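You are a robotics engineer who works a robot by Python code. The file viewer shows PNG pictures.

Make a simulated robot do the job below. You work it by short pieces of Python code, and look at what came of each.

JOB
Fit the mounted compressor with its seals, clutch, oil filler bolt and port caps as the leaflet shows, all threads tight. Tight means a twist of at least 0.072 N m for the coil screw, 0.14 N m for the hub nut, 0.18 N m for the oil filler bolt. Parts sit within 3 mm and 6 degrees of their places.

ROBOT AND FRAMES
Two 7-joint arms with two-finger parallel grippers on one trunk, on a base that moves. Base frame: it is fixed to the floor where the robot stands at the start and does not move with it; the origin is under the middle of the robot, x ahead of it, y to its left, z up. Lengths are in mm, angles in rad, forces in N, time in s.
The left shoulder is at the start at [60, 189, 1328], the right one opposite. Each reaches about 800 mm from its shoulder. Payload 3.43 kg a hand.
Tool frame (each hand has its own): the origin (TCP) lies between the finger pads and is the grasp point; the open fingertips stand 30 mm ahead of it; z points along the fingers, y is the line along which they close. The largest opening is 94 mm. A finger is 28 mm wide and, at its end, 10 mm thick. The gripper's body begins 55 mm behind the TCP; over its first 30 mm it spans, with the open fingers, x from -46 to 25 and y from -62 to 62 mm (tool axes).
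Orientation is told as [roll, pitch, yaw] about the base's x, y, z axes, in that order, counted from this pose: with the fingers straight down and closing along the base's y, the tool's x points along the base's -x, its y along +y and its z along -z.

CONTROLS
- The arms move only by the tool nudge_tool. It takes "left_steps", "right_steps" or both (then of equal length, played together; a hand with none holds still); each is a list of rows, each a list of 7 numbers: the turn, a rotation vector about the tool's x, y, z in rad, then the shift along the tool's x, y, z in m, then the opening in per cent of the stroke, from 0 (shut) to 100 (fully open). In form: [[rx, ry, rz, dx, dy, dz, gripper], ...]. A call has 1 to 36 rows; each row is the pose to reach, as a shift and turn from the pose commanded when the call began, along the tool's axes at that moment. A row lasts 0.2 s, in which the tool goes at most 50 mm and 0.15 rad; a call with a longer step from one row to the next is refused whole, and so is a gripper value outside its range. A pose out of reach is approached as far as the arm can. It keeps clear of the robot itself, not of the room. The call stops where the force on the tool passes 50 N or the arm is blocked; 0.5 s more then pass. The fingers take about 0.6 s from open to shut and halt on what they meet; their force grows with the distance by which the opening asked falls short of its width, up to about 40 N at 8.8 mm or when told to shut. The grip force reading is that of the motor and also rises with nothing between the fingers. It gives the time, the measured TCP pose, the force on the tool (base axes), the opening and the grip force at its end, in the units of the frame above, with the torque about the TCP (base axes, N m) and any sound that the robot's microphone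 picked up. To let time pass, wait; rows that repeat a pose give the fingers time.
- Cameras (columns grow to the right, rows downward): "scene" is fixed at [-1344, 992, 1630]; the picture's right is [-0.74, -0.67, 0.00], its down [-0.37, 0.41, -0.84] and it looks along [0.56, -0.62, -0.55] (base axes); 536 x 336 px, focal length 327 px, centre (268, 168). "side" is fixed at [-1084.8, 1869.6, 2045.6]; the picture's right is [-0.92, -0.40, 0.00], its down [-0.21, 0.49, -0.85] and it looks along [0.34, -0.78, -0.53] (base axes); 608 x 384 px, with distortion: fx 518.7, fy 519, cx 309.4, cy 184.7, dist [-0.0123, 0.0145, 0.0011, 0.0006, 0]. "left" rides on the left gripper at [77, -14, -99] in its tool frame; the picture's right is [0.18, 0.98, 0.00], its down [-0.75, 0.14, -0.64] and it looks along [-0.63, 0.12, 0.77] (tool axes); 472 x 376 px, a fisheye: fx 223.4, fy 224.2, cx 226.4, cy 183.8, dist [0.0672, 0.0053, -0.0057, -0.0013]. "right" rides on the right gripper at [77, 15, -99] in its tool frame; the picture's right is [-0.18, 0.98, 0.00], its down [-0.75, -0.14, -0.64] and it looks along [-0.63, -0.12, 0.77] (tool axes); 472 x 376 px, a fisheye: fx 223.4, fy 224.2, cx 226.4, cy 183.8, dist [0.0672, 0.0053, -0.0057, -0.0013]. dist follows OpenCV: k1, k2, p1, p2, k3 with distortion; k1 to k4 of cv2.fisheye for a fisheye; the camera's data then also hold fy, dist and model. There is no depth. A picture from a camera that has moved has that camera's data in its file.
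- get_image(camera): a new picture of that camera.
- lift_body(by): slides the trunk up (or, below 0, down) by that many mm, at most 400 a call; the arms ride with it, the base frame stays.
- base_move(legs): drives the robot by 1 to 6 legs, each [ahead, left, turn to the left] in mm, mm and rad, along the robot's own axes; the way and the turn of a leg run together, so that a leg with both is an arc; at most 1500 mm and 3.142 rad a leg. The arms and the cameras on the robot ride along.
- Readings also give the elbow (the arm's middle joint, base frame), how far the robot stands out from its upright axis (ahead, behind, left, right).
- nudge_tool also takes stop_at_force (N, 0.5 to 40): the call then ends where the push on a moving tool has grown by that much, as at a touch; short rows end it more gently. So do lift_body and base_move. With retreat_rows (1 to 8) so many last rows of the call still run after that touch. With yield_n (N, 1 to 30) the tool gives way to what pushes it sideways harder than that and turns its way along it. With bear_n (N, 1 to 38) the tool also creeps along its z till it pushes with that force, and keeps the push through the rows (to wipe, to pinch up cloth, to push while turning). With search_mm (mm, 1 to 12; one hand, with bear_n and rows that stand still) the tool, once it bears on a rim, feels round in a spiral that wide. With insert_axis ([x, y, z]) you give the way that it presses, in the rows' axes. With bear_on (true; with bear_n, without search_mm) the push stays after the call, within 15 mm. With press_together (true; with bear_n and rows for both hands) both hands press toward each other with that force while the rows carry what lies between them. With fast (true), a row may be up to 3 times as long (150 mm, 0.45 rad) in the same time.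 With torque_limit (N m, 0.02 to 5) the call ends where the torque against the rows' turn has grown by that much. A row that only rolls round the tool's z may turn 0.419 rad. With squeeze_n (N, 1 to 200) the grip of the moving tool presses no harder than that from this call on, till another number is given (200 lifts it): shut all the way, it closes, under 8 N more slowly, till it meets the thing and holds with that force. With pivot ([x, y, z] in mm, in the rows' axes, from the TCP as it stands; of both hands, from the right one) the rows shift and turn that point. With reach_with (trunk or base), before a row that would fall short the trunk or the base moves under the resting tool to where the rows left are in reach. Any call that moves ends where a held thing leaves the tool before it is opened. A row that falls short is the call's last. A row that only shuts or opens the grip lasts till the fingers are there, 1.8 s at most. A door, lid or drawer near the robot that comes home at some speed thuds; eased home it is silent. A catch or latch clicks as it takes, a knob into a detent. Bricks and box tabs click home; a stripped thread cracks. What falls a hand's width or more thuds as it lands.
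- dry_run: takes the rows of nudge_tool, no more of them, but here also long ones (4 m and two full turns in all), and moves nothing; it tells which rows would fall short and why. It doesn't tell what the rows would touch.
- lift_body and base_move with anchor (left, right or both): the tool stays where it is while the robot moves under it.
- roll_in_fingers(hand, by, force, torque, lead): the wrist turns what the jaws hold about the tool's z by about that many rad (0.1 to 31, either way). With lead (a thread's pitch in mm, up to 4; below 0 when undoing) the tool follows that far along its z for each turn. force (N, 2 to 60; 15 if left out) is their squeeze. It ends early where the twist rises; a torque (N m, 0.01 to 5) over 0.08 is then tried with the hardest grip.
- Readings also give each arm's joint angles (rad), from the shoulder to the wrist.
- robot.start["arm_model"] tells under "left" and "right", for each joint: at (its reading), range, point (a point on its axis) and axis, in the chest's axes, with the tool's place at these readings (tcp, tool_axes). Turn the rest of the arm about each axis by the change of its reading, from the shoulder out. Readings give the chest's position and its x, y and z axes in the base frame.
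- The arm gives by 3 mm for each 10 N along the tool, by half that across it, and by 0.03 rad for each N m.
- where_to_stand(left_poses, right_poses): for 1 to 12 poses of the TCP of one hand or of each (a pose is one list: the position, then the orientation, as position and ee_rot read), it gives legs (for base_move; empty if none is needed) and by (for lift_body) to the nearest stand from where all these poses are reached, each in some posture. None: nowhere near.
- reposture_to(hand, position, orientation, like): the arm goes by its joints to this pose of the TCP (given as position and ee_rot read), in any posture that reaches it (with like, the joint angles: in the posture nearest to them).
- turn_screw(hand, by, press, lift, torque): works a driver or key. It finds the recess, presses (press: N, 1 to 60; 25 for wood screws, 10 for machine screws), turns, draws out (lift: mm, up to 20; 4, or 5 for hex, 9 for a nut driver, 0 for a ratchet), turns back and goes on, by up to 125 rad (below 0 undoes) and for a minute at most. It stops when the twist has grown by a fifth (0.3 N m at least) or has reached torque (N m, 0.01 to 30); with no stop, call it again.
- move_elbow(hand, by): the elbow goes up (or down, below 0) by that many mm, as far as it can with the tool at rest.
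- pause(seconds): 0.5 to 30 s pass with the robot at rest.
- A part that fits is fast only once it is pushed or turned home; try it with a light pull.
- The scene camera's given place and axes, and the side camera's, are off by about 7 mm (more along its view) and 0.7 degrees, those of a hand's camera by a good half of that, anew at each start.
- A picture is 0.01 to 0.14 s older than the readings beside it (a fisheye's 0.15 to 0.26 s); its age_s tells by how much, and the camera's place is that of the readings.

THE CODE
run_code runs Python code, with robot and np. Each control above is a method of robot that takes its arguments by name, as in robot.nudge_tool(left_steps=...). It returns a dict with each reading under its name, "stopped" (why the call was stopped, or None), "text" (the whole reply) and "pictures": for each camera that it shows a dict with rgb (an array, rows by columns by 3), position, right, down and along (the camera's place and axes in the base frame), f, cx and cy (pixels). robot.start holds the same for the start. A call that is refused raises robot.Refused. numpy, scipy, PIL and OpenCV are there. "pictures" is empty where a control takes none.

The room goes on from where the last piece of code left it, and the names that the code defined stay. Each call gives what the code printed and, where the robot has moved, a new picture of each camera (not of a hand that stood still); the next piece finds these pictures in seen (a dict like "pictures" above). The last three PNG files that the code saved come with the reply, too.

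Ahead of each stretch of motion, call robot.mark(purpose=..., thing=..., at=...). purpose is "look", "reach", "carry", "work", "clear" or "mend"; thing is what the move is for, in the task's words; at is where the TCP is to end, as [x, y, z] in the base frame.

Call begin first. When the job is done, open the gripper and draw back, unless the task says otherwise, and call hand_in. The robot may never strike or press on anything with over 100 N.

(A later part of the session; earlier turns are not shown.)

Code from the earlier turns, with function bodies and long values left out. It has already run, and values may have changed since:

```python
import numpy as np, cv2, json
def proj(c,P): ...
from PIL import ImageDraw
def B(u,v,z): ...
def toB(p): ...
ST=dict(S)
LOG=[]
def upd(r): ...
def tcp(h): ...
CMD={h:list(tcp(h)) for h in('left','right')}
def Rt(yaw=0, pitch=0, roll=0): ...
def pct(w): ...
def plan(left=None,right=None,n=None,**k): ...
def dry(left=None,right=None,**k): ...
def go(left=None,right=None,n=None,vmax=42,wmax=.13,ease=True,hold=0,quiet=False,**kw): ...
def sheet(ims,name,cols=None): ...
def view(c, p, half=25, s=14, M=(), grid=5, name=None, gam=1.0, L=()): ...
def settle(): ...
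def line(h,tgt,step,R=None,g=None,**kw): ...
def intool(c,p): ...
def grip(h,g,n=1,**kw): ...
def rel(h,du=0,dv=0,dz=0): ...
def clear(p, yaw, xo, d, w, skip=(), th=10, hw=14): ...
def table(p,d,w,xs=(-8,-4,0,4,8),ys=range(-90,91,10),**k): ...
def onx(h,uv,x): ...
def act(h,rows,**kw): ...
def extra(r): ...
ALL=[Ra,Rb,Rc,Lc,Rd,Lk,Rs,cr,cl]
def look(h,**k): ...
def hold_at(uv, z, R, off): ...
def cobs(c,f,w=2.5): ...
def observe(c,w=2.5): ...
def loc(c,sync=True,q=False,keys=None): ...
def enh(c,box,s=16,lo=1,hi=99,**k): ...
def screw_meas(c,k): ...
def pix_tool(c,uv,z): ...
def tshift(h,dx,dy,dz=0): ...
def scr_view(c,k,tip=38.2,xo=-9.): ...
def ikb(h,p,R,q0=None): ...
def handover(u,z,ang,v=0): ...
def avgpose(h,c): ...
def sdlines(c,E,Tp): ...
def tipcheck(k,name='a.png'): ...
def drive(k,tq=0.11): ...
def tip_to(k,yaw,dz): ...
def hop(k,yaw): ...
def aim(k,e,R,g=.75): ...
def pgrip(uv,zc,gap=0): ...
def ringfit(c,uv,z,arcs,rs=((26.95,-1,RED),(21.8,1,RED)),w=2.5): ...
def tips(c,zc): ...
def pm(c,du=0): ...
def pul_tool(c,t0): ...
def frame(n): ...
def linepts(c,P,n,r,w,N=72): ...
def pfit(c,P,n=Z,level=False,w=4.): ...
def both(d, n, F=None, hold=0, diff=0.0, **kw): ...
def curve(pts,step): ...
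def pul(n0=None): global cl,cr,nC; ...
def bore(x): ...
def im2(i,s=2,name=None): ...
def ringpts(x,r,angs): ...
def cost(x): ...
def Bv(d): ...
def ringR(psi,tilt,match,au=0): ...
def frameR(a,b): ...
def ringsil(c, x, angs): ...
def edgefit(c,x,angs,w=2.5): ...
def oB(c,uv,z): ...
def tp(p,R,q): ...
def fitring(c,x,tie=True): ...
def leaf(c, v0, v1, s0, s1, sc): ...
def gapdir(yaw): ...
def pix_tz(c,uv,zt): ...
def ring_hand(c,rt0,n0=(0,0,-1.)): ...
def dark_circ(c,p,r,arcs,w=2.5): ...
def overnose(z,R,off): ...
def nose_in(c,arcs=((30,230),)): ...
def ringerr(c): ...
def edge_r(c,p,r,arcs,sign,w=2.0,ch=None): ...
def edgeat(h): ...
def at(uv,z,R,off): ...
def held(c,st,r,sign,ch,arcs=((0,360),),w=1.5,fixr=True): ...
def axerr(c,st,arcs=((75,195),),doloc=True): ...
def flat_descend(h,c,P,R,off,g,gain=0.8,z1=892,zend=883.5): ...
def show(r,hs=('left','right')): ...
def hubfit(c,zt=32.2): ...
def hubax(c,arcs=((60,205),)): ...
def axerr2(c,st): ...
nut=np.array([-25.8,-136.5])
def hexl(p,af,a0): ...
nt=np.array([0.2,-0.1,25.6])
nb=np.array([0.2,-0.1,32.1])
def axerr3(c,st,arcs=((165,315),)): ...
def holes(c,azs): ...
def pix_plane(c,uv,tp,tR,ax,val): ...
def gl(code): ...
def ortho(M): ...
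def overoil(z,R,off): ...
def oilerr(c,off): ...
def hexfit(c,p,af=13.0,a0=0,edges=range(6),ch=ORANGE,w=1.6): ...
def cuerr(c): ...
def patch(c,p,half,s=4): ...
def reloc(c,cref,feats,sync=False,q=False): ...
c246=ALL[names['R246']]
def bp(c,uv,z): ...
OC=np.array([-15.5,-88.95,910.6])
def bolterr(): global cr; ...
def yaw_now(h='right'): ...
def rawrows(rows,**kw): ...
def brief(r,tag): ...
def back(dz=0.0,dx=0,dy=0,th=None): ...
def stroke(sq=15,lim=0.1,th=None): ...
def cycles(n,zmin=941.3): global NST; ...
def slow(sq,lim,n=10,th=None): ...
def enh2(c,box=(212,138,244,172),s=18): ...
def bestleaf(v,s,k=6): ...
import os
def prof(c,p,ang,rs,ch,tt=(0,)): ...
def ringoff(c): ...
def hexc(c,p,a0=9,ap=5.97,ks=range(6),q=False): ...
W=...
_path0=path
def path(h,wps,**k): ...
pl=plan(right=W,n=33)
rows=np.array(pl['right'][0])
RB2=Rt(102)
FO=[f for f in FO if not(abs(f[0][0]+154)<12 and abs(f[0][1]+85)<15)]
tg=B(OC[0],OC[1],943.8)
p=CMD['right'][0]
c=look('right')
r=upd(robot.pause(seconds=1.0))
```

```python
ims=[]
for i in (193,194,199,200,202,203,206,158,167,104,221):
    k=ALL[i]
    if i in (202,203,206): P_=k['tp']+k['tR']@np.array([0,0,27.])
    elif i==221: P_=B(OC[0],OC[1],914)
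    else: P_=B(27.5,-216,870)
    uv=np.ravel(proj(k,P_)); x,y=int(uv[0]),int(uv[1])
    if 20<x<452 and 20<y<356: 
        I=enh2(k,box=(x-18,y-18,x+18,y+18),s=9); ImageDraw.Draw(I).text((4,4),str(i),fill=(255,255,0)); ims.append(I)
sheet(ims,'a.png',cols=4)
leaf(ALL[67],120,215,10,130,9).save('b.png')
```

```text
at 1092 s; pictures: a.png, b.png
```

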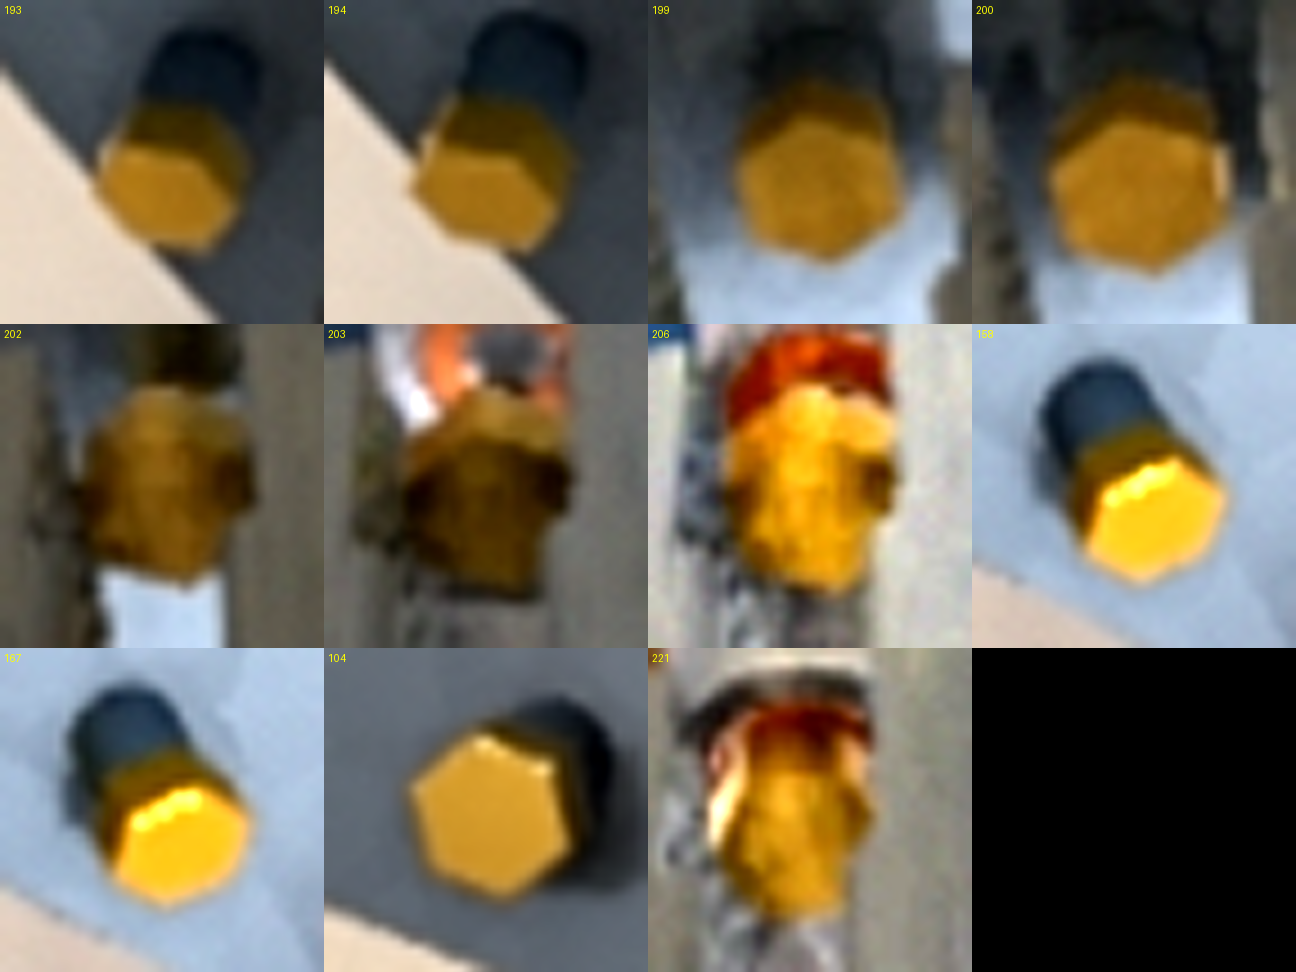

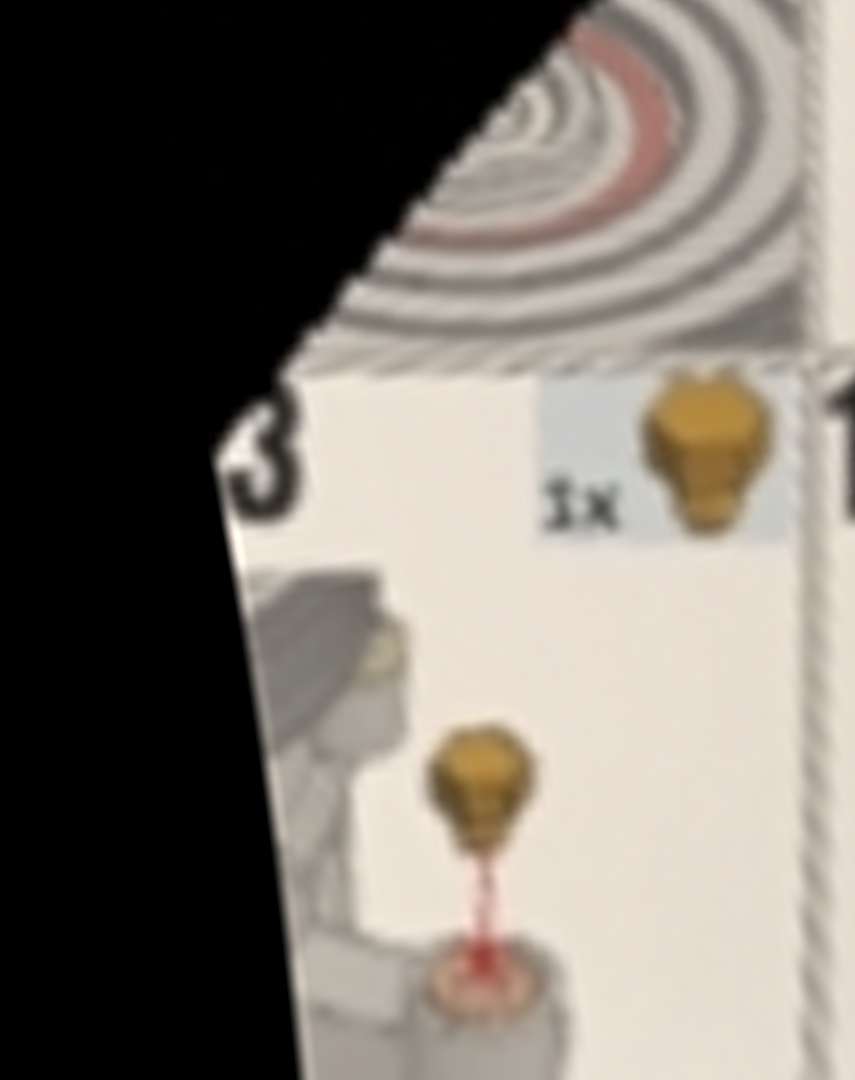

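```python
p=CMD['right'][0]; tg=p+0.65*(B(OC[0],OC[1],943.3)-p)
robot.mark(purpose='reach',thing='oil filler bolt',at=list(map(float,B(OC[0],OC[1],943.3))))
r=go(right=[(tg,None,None)],n=2)
settle(); c=look('right'); reloc(c,c246,FO,sync=True)
print(intool(c,(OC[0],OC[1],917.3)))
```

```text
right meas-target [-0.9  -0.09 -1.51]
t 1092.7 stopped: None
right B [-16.24 -89.57 941.4 ] rpy [-0.002, -0.003, 2.005] F [0.2, -0.1, 0.1] T [0.01, -0.01, -0.02] w 20.8 gf 0.0
R279 tcp [-15.85 -89.76 942.06] tilt [ -0.26  -0.14 101.49] vs cmd [-0.51 -0.28 -0.85]
reloc 7 d [-0.97 -0.57 -0.73] [-1.8  1.6  0.4] px 0.16 tcp [-16.92 -90.09 941.34]
[-0.79 -1.56 24.04]
at 1093 s; pictures: scene, side
```

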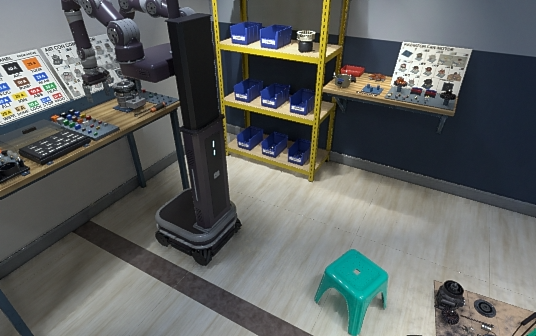

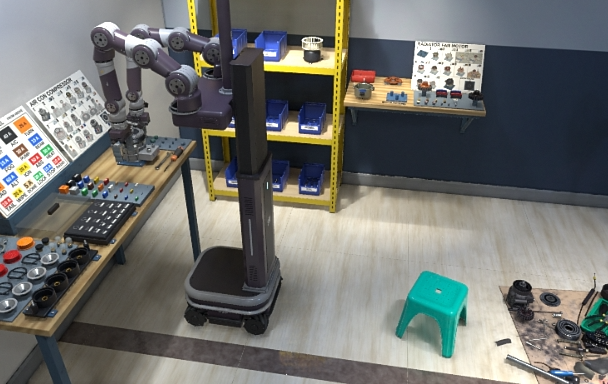

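```python
p=CMD['right'][0]; tg=p+0.85*(B(OC[0],OC[1],943.3)-p)
r=go(right=[(tg,None,None)],n=2)
settle(); c=look('right'); reloc(c,c246,FO,sync=True)
print(intool(c,(OC[0],OC[1],917.3)))
```

```text
right meas-target [-0.47  1.3   1.09]
t 1093.8 stopped: None
right B [-16.02 -87.77 944.2 ] rpy [-0.005, -0.003, 2.004] F [0.1, 0.5, 0.6] T [0.0, 0.0, -0.02] w 20.8 gf 0.0
R280 tcp [-14.65 -88.81 942.21] tilt [ -0.24  -0.11 101.61] vs cmd [ 0.9   0.26 -0.9 ]
reloc 7 d [-1.66 -0.37  0.69] [-4.  -1.2 -1.6] px 0.13 tcp [-16.35 -88.78 942.9 ]
[ 0.27 -0.7  25.61]
at 1094 s; pictures: scene, side
```

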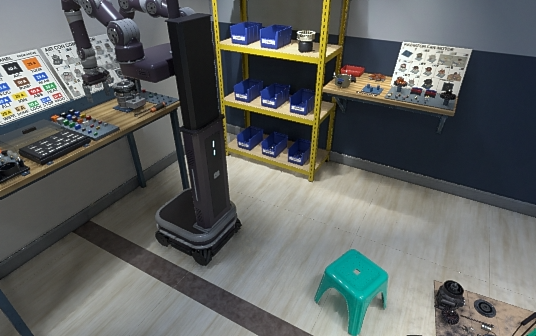

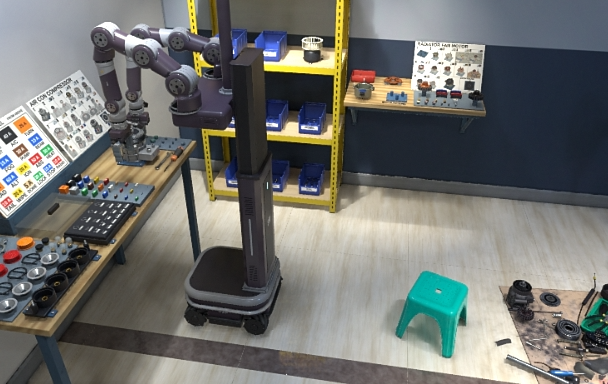

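```python
robot.mark(purpose='work',thing='oil filler bolt',at=list(map(float,B(OC[0],OC[1],943))))
r=rawrows([[0,0,0,0,-0.0004,0,pct(20.5)],[0,0,0,0,-0.0004,0,0],[0,0,0,0,-0.0004,0,0]],squeeze_n=60); brief(r,'close')
def tq(n=4,tag=''):
    T=[];F=[]
    for i in range(n):
        r=upd(robot.pause(seconds=0.5)); T.append(r['right_torque'][2]); F.append(r['right_mean force'])
    Ft=tcp('right')[1].T@np.mean(F,0)
    print(tag,'Tz',T,'mean %.3f'%np.mean(T),'Ftool',np.round(Ft,1),'w',r['right_grip_width'],'gf',r['right_grip_force'],'yaw %.1f'%(np.degrees(r['right_ee_rot'][2])-13.3))
    return np.mean(T),Ft
tq(2)
```

```text
close t 1095.2 p [-16.  -86.8 944.5] yaw 101.5 F [1.6, 1.3, 0.0] Tz -0.04 w 13.6 gf 39.8  
 Tz [0.04, -0.01] mean 0.015 Ftool [-0.5 -1.3 -0.6] w 13.6 gf 40.0 yaw 101.6
at 1096 s; pictures: scene, right, side
```

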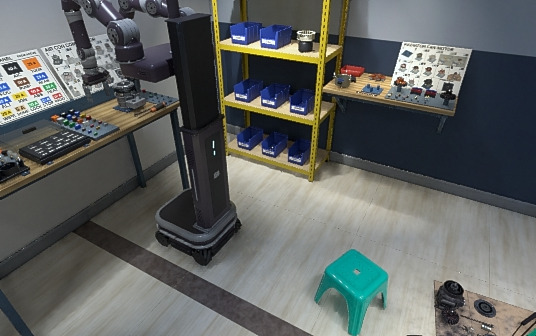

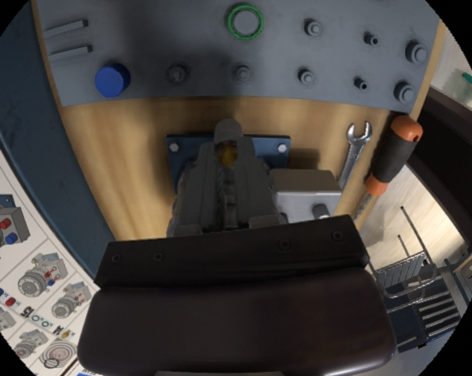

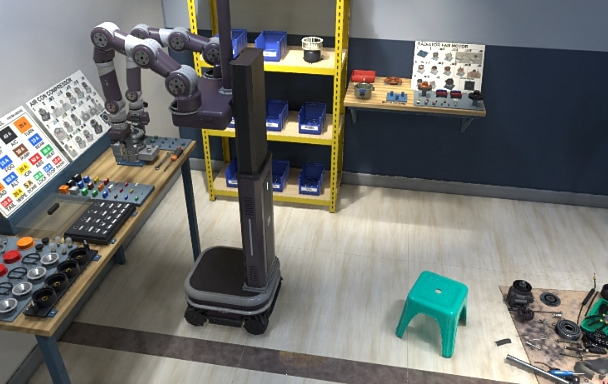

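```python
def twist(th,n,dx=0,dy=0,dz=0,lim=0.32):
    rows=[[0,0,th*k/n,dx*1e-3*k/n,dy*1e-3*k/n,dz*1e-3*k/n,0] for k in range(1,n+1)]
    r=rawrows(rows,torque_limit=lim); brief(r,'twist'); return r
twist(0.17,4)
T_,Ft=tq(8)
```

```text
twist t 1098.1 p [-16.  -86.3 944.5] yaw 92.4 F [3.5, 0.1, -0.1] Tz 0.12 w 13.1 gf 40.2  
 Tz [0.13, 0.06, 0.08, 0.1, 0.09, 0.07, 0.02, 0.02] mean 0.071 Ftool [ 0.1 -4.4  0. ] w 13.1 gf 40.5 yaw 92.1
at 1102 s; pictures: scene, right, side
```

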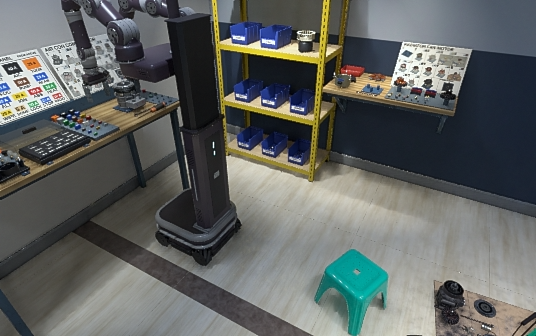

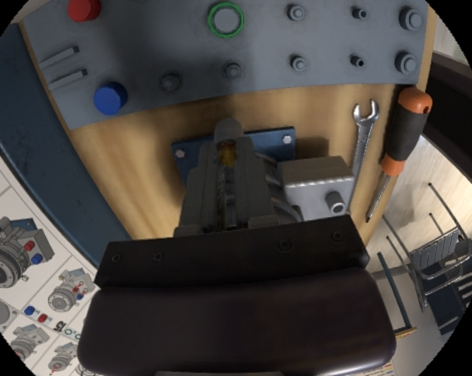

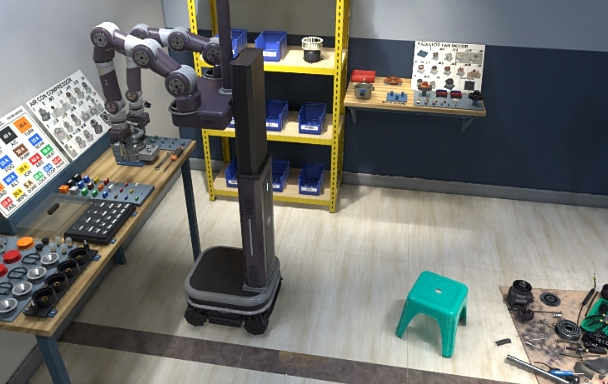

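```python
c280=c
c=look('right',sync=False,n=6); reloc(c,c246,FO)
def bv(c,z=917.3,a0=39,half=13,s=26):
    P_=(OC[0],OC[1],z)
    k=dict(c); A=np.clip(c['rgb'].astype(np.float32)*2.3,0,255); k['rgb']=A.astype(np.uint8)
    return view(k,P_,half=half,s=s,L=hexl(P_,12.4,a0))
sheet([bv(c280),bv(c),bv(ALL[221])],'a.png')
print(intool(c,(OC[0],OC[1],917.3)))
```

```text
R281 tcp [-16.24 -87.56 943.25] tilt [-0.39 -0.33 92.08] vs cmd [-0.25 -1.23 -1.25]
reloc 8 d [ 0.7  -0.37 -0.22] [-7.  -2.7 -1.7] px 0.24 tcp [-15.64 -88.08 943.03]
[ 0.83  0.08 25.73]
at 1102 s; pictures: none, as the robot has not moved
```

View a.png

```text
The path a.png is not an absolute path, it should start with `/`. Maybe you meant /a.png?
```

```python
sheet([bv(c280,s=20),bv(c,s=20),bv(ALL[221],s=20)],'b.png')
sheet([enh2(k,box=(208,132,248,176),s=13) for k in (c280,c,ALL[221])],'c.png')
print(os.getcwd())
```

```text
/workdir/runs/start0
at 1102 s; pictures: b.png, c.png
```

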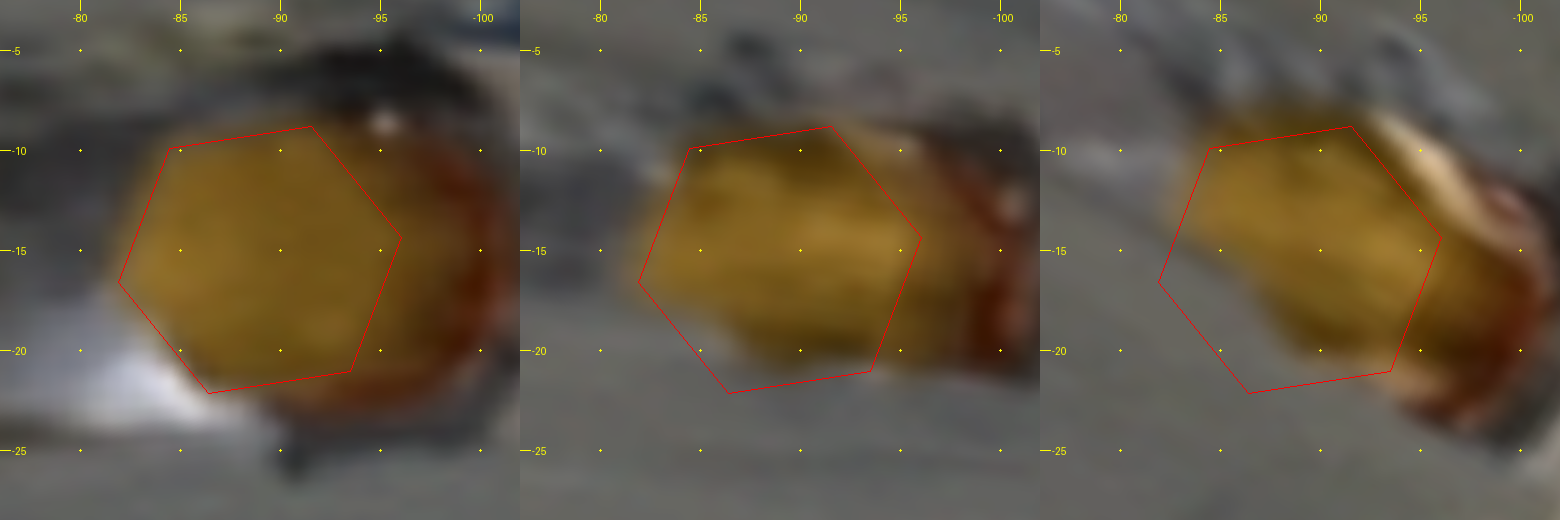

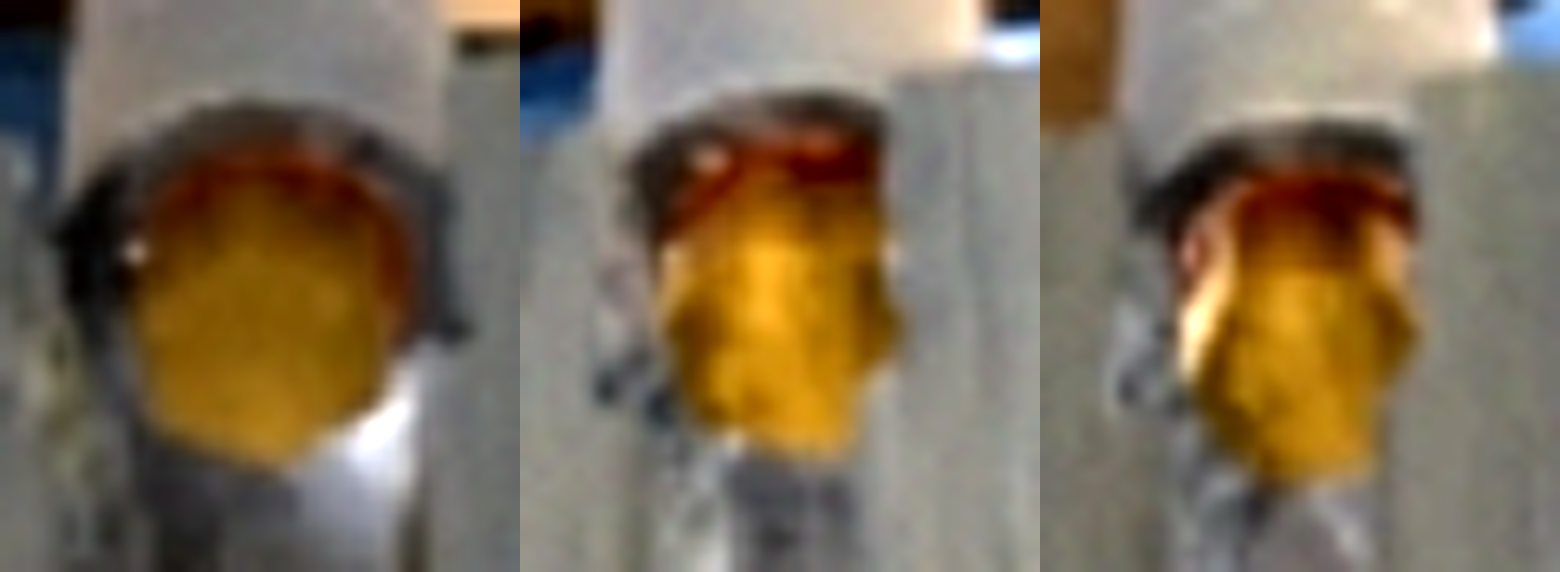

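```python
r=twist(0.36,3,dy=-0.4,lim=0.26)
T_,Ft=tq(6)
c=look('right',sync=False,n=6); reloc(c,c246,FO); print(intool(c,(OC[0],OC[1],917.3)))
sheet([bv(c,s=20),bv(ALL[221],s=20)],'b.png')
sheet([enh2(k,box=(208,132,248,176),s=13) for k in (c,ALL[221])],'c.png')
```

```text
twist t 1103.4 p [-16.  -86.7 944.6] yaw 71.5 F [4.1, -0.6, 0.1] Tz 0.15 w 13.2 gf 40.0  
 Tz [0.05, 0.08, 0.05, 0.03, 0.03, 0.04] mean 0.047 Ftool [-0.6 -3.7  0. ] w 13.0 gf 40.6 yaw 71.4
R282 tcp [-14.73 -88.06 944.44] tilt [-0.2  -0.21 71.41] vs cmd [ 1.23 -1.4  -0.16]
reloc 5 d [-0.27 -0.95 -1.39] [-0.7 -2.5 -4.2] px 0.39 tcp [-15.21 -88.92 943.05]
[ 0.2   0.42 25.74]
at 1106 s; pictures: scene, right, side, b.png, c.png
```

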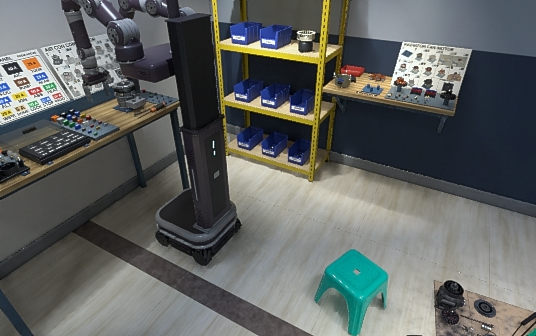

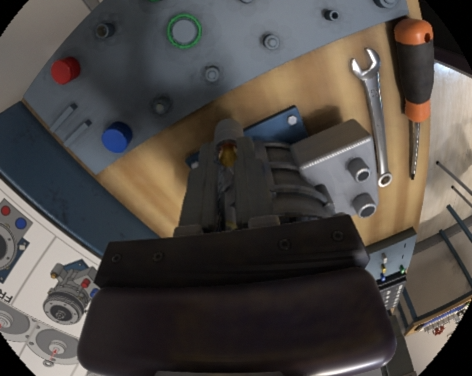

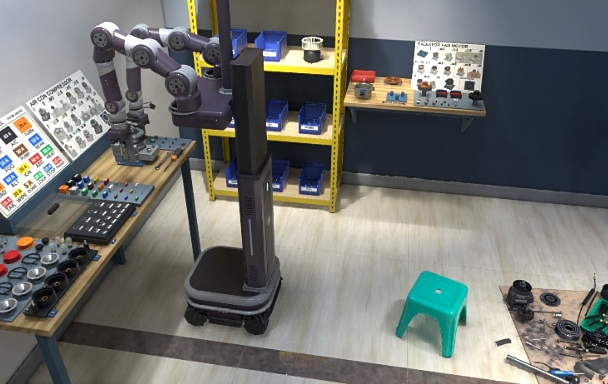

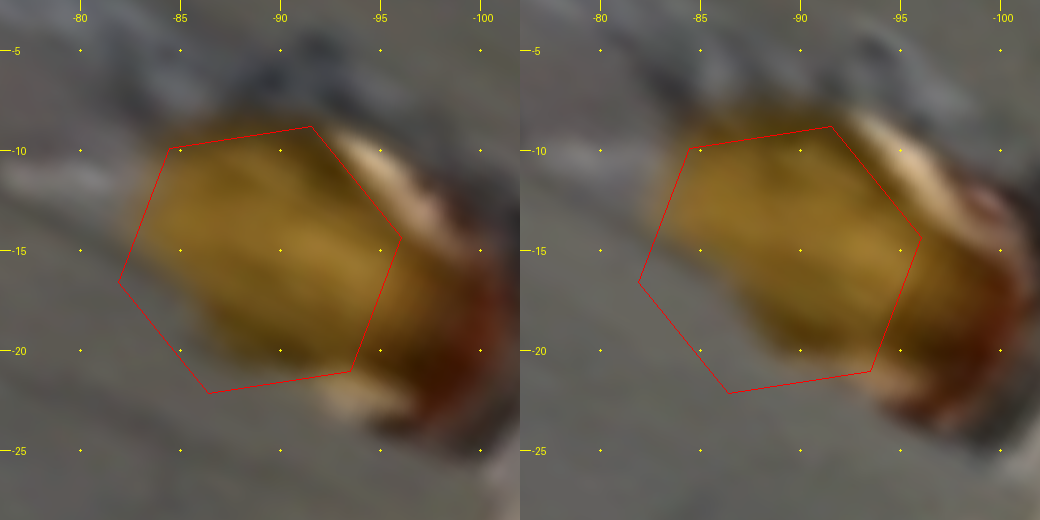

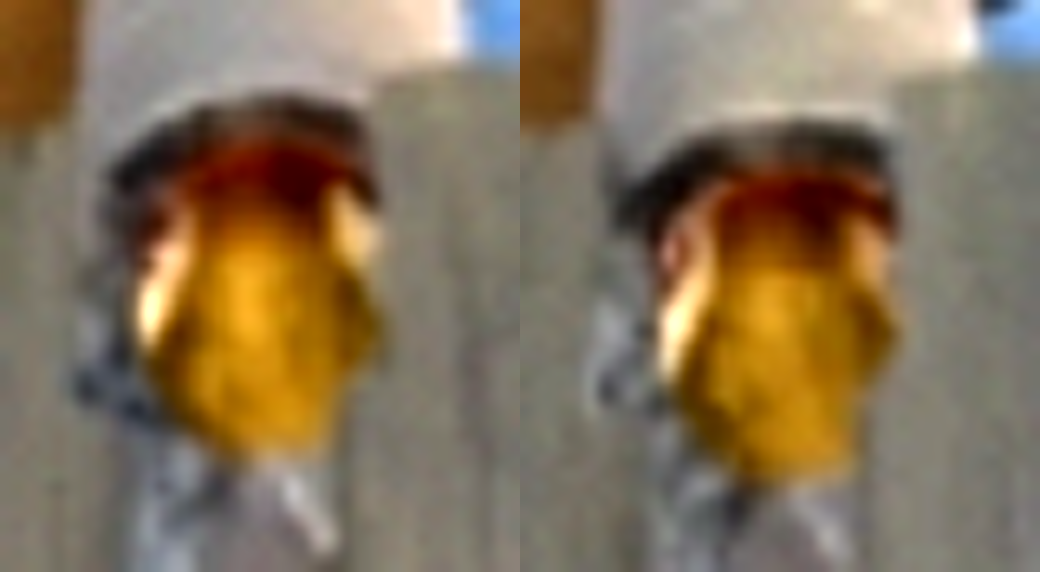

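```python
last=None
for r in LOG:
    for h in ('right','left'):
        if h+'_position' in r and r[h+'_grip_force']>3 and r['time']<880:
            key=(h,round(r[h+'_grip_width'],0),round(r[h+'_grip_force']/4))
            if key!=last:
                p=toB(np.array(r[h+'_position'],float))
                print(r['time'],h[0],np.round(p,0),'yaw %.0f'%(np.degrees(r[h+'_ee_rot'][2])-13.3),r[h+'_grip_width'],r[h+'_grip_force'])
            last=key
print(ST.get('fingers rolled'),ST.get('strokes'),ST.get('turned'),ST.get('heard'))
print(nut, nt, nb)
print(os.listdir('pics')[:10], len(os.listdir('pics')))
```

```text
17.4 r [ -11.   -3. 1047.] yaw -20 21.6 11.7
25.8 r [ -13.   -5. 1016.] yaw -20 21.8 30.3
36.0 r [  -7.   -7. 1051.] yaw -0 23.1 18.0
37.7 r [  -8.   -6. 1027.] yaw 0 23.1 18.3
42.2 r [  -6.   -5. 1016.] yaw 0 22.8 30.9
49.9 l [-27. 185. 932.] yaw 0 19.1 40.0
69.8 r [-140. -136.  913.] yaw 0 8.1 26.2
83.2 r [-78.  -5. 982.] yaw 0 8.0 31.8
93.4 r [-136. -182.  912.] yaw 55 8.0 27.4
106.5 r [  6. -66. 983.] yaw 110 7.9 32.6
117.3 r [-138. -216.  912.] yaw -0 8.1 24.7
143.2 r [  6.  55. 984.] yaw -109 7.9 32.1
155.9 l [-123.   17. 1093.] yaw -90 26.5 40.4
165.2 r [-122.  -30. 1125.] yaw -90 32.7 39.6
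559.5 r [-121.  -29. 1124.] yaw -90 32.2 38.6
567.3 l [-120.   14. 1092.] yaw -90 26.1 39.7
584.5 r [-166.   94.  886.] yaw 89 93.8 6.5
593.5 r [ -15.  -57. 1032.] yaw 90 93.8 5.9
595.2 r [ -17.  -62. 1027.] yaw 90 93.8 6.3
618.7 r [ 121. -193.  893.] yaw -54 43.9 11.4
652.5 r [ -93. -181.  886.] yaw 18 12.5 11.3
677.3 r [-159. -216.  885.] yaw -22 12.5 9.6
703.7 l [104. 145. 888.] yaw 0 25.6 40.1
728.1 r [ -63. -231.  886.] yaw -50 14.5 11.6
750.2 r [ -26. -136.  897.] yaw 60 12.4 19.7
870.6 r [   5. -131.  886.] yaw -10 14.4 8.7
874.6 r [-15. -94. 948.] yaw 80 14.3 11.7
3.211 5 5.707 snap
[ -25.8 -136.5] [ 0.2 -0.1 25.6] [ 0.2 -0.1 32.1]
['1230_side.png', '213_right.png', '294_right.json', '147_right.json', '222_right.json', '986_left.png', '1172_right.json', '321_left.json', '001_scene.png', '371_right.json'] 3254
at 1106 s; pictures: none, as the robot has not moved
```

```python
robot.mark(purpose='work',thing='oil filler bolt',at=list(map(float,B(OC[0],OC[1],942.8))))
OPEN=pct(19)
r=back(dz=0.0,dx=0.0,dy=-0.2,th=0.58); brief(r,'back')
settle(); c=look('right',sync=False); reloc(c,c246,FO); print(intool(c,(OC[0],OC[1],917.3)))
```

```text
back t 1107.9 p [-16.3 -86.7 944.4] yaw 104.7 F [-0.3, -0.4, -0.3] Tz 0.0 w 18.9 gf 0.2  
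R283 tcp [-14.9  -88.47 943.4 ] tilt [  0.07  -0.01 104.49] vs cmd [ 1.38 -1.79 -1.  ]
reloc 6 d [-0.78 -0.7  -0.48] [-2.4  0.2 -0.5] px 0.09 tcp [-15.82 -88.98 942.92]
[ 0.01 -0.39 25.62]
at 1108 s; pictures: scene, right, side
```

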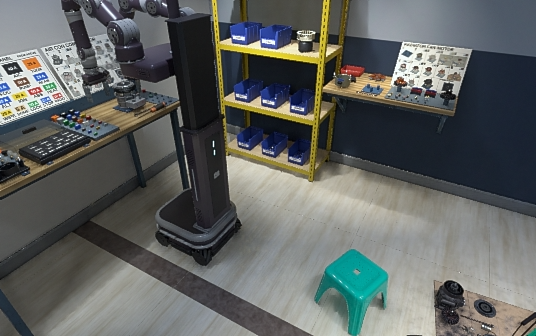

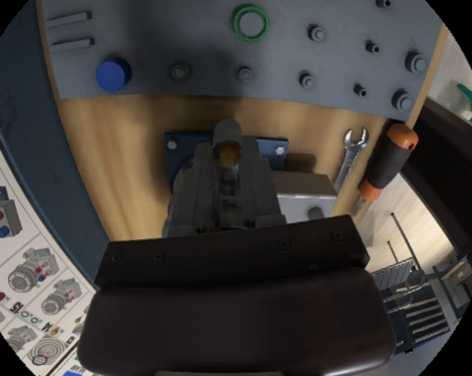

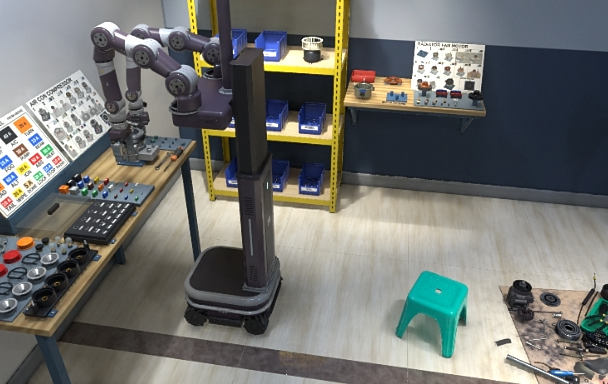

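```python
c283=c
r=rawrows([[0,0,0,0,-0.0002,0,0]]*2,squeeze_n=200); brief(r,'close')
r=twist(0.12,8,lim=0.2)
T_,Ft=tq(4)
```

```text
close t 1109.2 p [-16.  -86.9 944.5] yaw 104.5 F [-1.1, 1.1, 0.3] Tz 0.05 w 13.5 gf 40.1  
twist t 1112.6 p [-16.  -86.9 944.5] yaw 98.1 F [-1.1, 0.2, 0.1] Tz 0.22 w 13.6 gf 40.0  
 Tz [0.08, 0.04, 0.09, 0.03] mean 0.060 Ftool [-0.4  0.5 -0.2] w 13.6 gf 40.0 yaw 97.9
at 1115 s; pictures: scene, right, side
```

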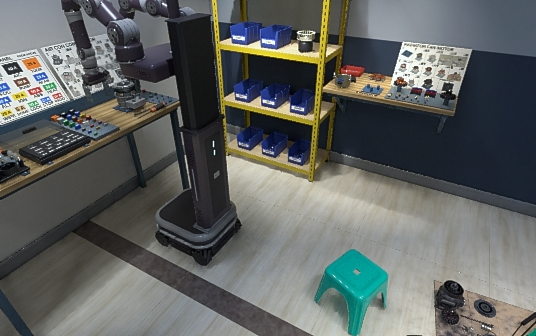

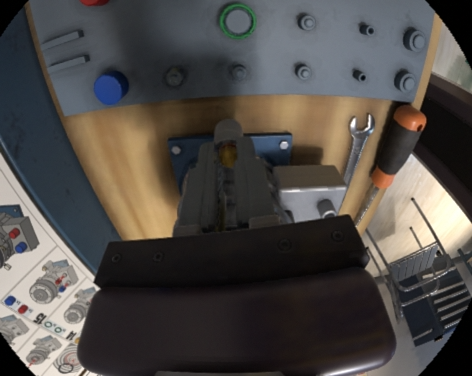

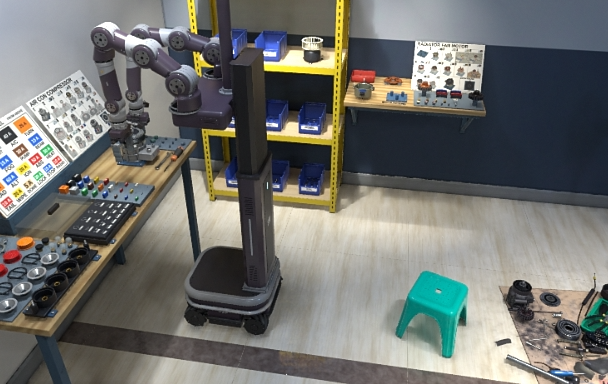

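```python
TT=[]
for i in range(3):
    r=twist(0.075,5,lim=0.3); TT.append(r['right_torque'][2])
    if r['stopped']: break
print(TT)
c=look('right',sync=False,n=6); reloc(c,c246,FO); print(intool(c,(OC[0],OC[1],917.3)))
sheet([bv(c283,s=20),bv(c,s=20)],'b.png')
```

```text
twist t 1116.6 p [-15.9 -86.5 944.5] yaw 94.0 F [1.7, -1.4, 0.6] Tz 0.18 w 13.1 gf 39.7  
twist t 1117.8 p [-15.8 -86.5 944.5] yaw 89.4 F [0.4, -1.3, 0.8] Tz 0.13 w 13.2 gf 40.0  
twist t 1119.0 p [-16.1 -86.3 944.5] yaw 85.0 F [1.8, -0.5, -0.1] Tz 0.15 w 13.5 gf 41.0  
[0.18, 0.13, 0.15]
R284 tcp [-14.16 -88.43 943.55] tilt [-0.37  0.04 84.93] vs cmd [ 1.93 -2.12 -0.95]
reloc 8 d [-1.79  0.27 -0.47] [-9.7 -2.6  9.9] px 0.38 tcp [-15.84 -87.76 943.08]
[ 0.89 -0.24 25.79]
at 1119 s; pictures: scene, right, side, b.png
```

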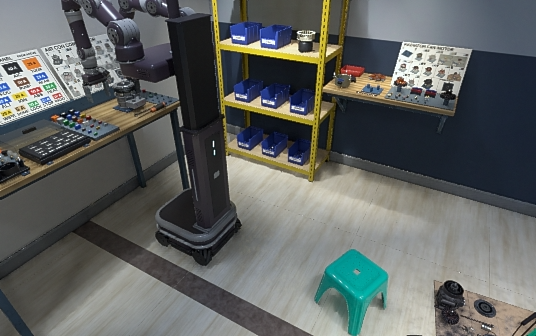

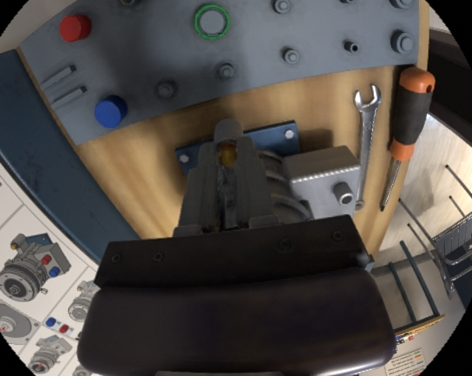

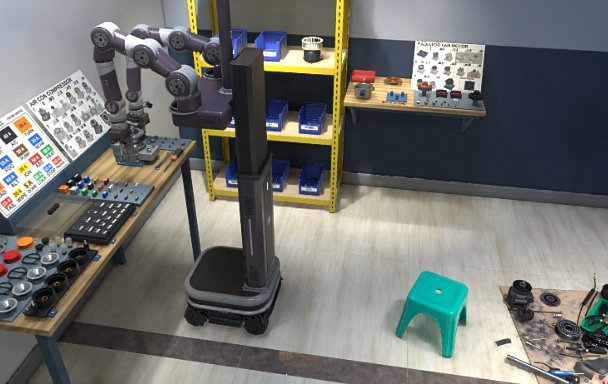

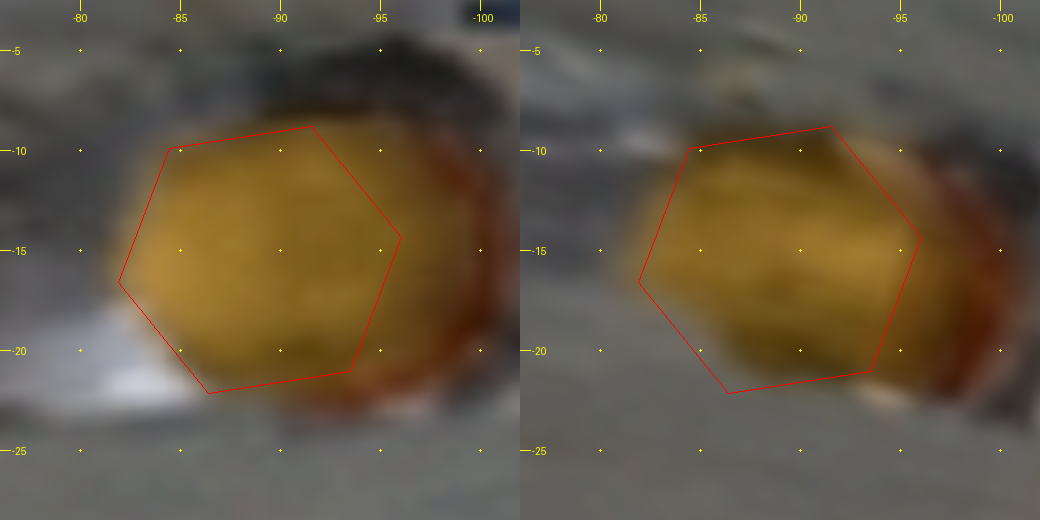

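```python
robot.mark(purpose='mend',thing='oil filler bolt',at=list(map(float,B(OC[0],OC[1],947.3))))
rows=[[0,0,0,0,0,0,pct(19)],[0,0,-0.11,0.0002,0,-0.003,pct(19)],[0,0,-0.22,0.0004,0,-0.0065,pct(19)],[0,0,-0.33,0.0005,0,-0.007,pct(19)],[0,0,-0.33,0.0005,0,-0.007,pct(8)]]
r=rawrows(rows); brief(r,'up')
settle(); c=look('right'); reloc(c,c246,FO,sync=True); print(intool(c,(OC[0],OC[1],917.3)))
```

```text
up t 1120.9 p [-15.7 -88.  951.2] yaw 103.9 F [-0.3, -0.3, 0.3] Tz -0.01 w 7.1 gf 0.1  
R285 tcp [-15.39 -88.39 949.92] tilt [  0.07   0.12 103.81] vs cmd [ 0.27 -0.44 -1.28]
reloc 7 d [-1.09 -0.61  0.12] [-1.5 -0.2  0.1] px 0.08 tcp [-16.59 -88.74 950.04]
[ 0.35 -1.07 32.74]
at 1121 s; pictures: scene, right, side
```

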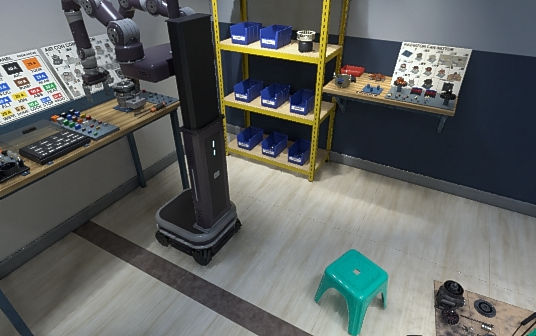

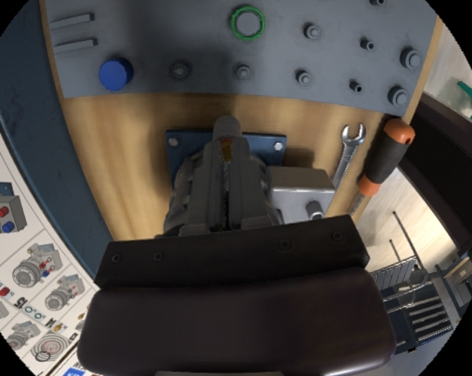

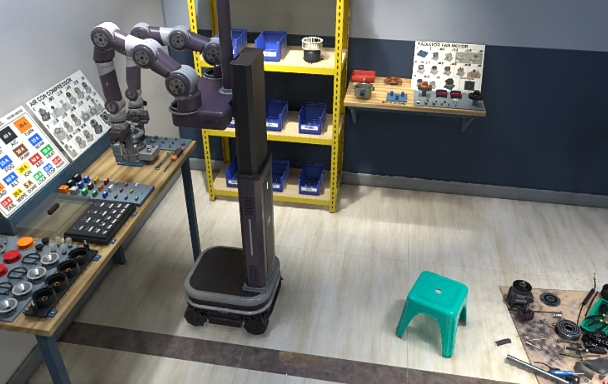

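```python
g8=pct(8)
robot.mark(purpose='work',thing='oil filler bolt',at=list(map(float,B(OC[0],OC[1],947))))
rows=[[0,0,0,0.0002,-0.0006,0.001,g8],[0,0,0,0.0002,-0.0007,0.0025,g8]]+[[0,0,0,0.0002,-0.0007,0.0025+0.0015*k,g8] for k in range(1,7)]
r=rawrows(rows); brief(r,'press'); print(r['right_torque'])
c=look('right',sync=False); reloc(c,c246,FO); print(intool(c,(OC[0],OC[1],917.3)))
```

```text
press t 1123.1 p [-15.9 -87.7 948.4] yaw 103.8 F [-2.0, -2.6, 24.3] Tz 0.03 w 7.3 gf 0.5  
[-0.17, 0.23, 0.03]
R286 tcp [-15.43 -89.19 948.72] tilt [  0.19   0.18 103.82] vs cmd [ 0.47 -1.49  0.32]
reloc 7 d [-0.03  0.44 -0.9 ] [-0.9 -2.8 -0.2] px 0.92 tcp [-15.36 -88.76 947.82]
[-0.    0.14 30.52]
at 1123 s; pictures: scene, side
```

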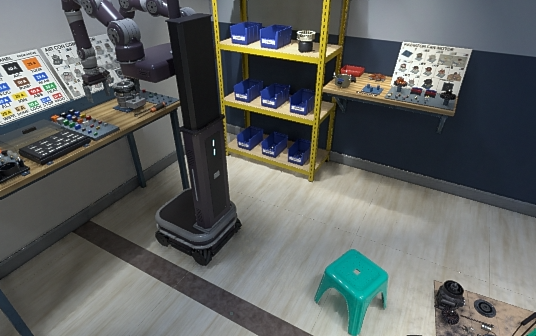

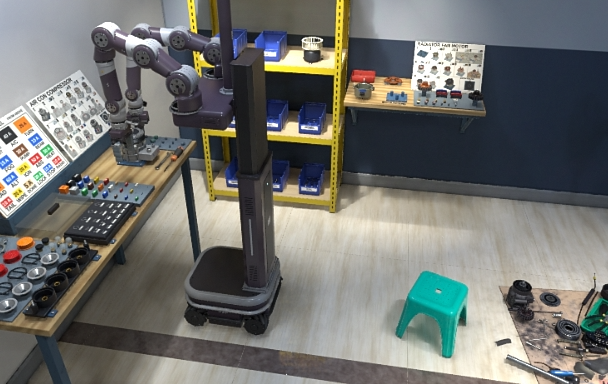

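```python
r=rawrows([[0,0,0,0,0,0.0015*k,g8] for k in (1,2,3)]); brief(r,'press'); print(r['right_torque'])
def twistp(th,n,lim=0.3):
    r=rawrows([[0,0,th*k/n,0,0,0,g8] for k in range(1,n+1)],torque_limit=lim); brief(r,'twist'); print(r['right_torque']); return r
if not r['stopped']:
    for i in range(2):
        r=twistp(0.09,5)
        if r['stopped']: break
```

```text
press t 1123.8 p [-15.9 -87.6 948.3] yaw 103.8 F [-2.9, -3.5, 35.7] Tz -0.05 w 7.3 gf 0.1  
[-0.16, 0.27, -0.05]
twist t 1125.6 p [-15.7 -88.2 948.3] yaw 98.8 F [-1.8, -1.6, 33.7] Tz 0.12 w 7.2 gf 1.2  
[-0.09, 0.24, 0.12]
twist t 1126.8 p [-12.8 -88.3 948.8] yaw 93.9 F [-2.8, -3.9, 33.1] Tz 0.19 w 7.3 gf 1.6  
[-0.14, 0.28, 0.19]
at 1127 s; pictures: scene, right, side
```

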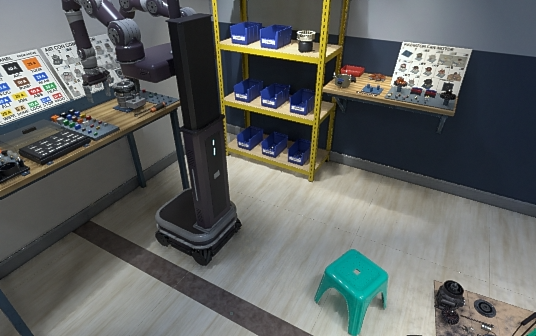

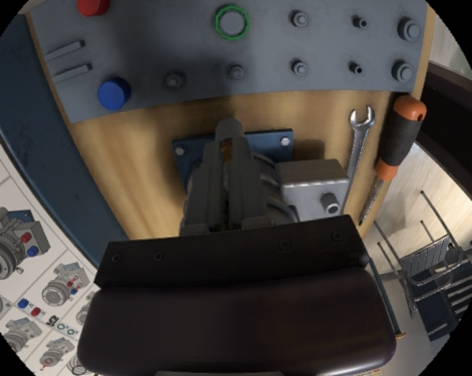

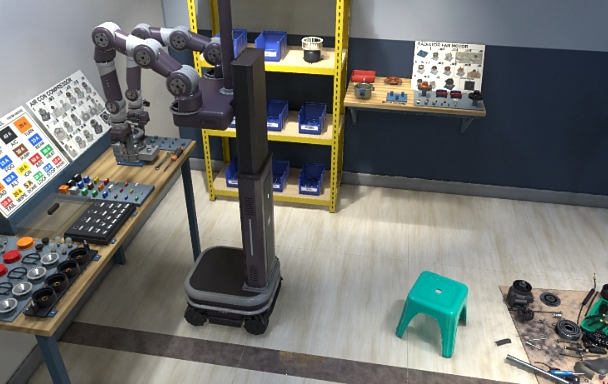

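```python
rows=[[0,0,0.05*k/4,0,0.002*k/4,0.003*k/4,g8] for k in range(1,5)]
r=rawrows(rows,torque_limit=0.3); brief(r,'press'); print(r['right_torque'])
def axT(r):
    p=np.array(r['right_position'],float)-B(-15.9,-87.5,948); F=np.array(r['right_ft_force'],float)
    return r['right_torque'][2]+np.cross(p/1000,F)[2]
print('about axis %.3f'%axT(r))
if not r['stopped'] and r['right_ft_force'][2]<46:
    r=twistp(0.08,5); print('about axis %.3f'%axT(r))
```

```text
press t 1127.8 p [-12.9 -88.7 948.7] yaw 90.7 F [0.0, -5.5, 41.7] Tz 0.22 w 7.2 gf 0.6  
[-0.16, 0.28, 0.22]
about axis 0.202
twist t 1129.3 p [-15.9 -89.7 947.7] yaw 86.5 F [1.5, -8.2, 43.9] Tz 0.22 w 6.9 gf 0.2  
[-0.25, 0.23, 0.22]
about axis 0.219
at 1129 s; pictures: scene, right, side
```

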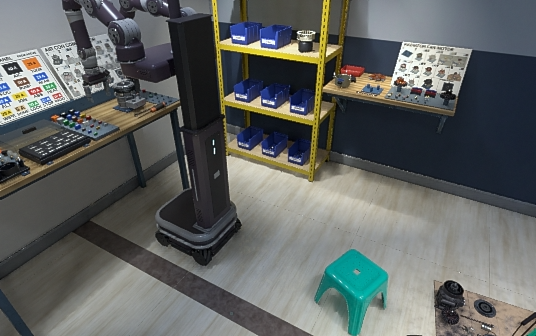

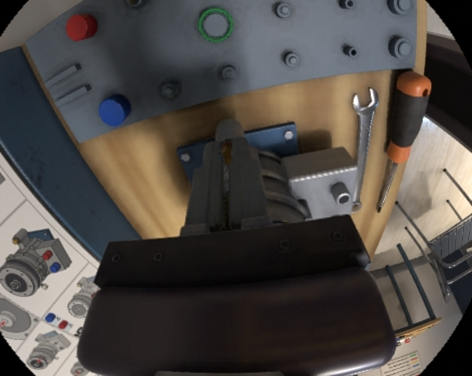

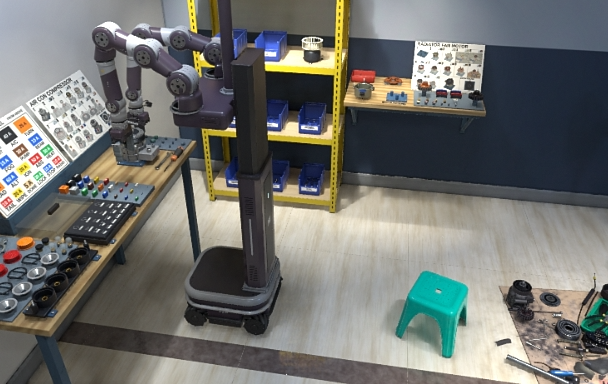

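```python
for i in range(2):
    r=twistp(0.08,5); print('about axis %.3f'%axT(r))
    if r['stopped'] or np.linalg.norm(r['right_ft_force'])>47.5: break
```

```text
twist t 1130.6 p [-16.1 -90.  947.7] yaw 82.0 F [1.8, -11.3, 44.0] Tz 0.26 w 6.9 gf 0.0  
[-0.23, 0.26, 0.26]
about axis 0.261
twist t 1131.8 p [-16.5 -91.4 947.1] yaw 77.6 F [0.5, -9.9, 44.6] Tz 0.28 w 6.8 gf 0.2  
[-0.17, 0.27, 0.28]
about axis 0.279
at 1132 s; pictures: scene, right, side
```

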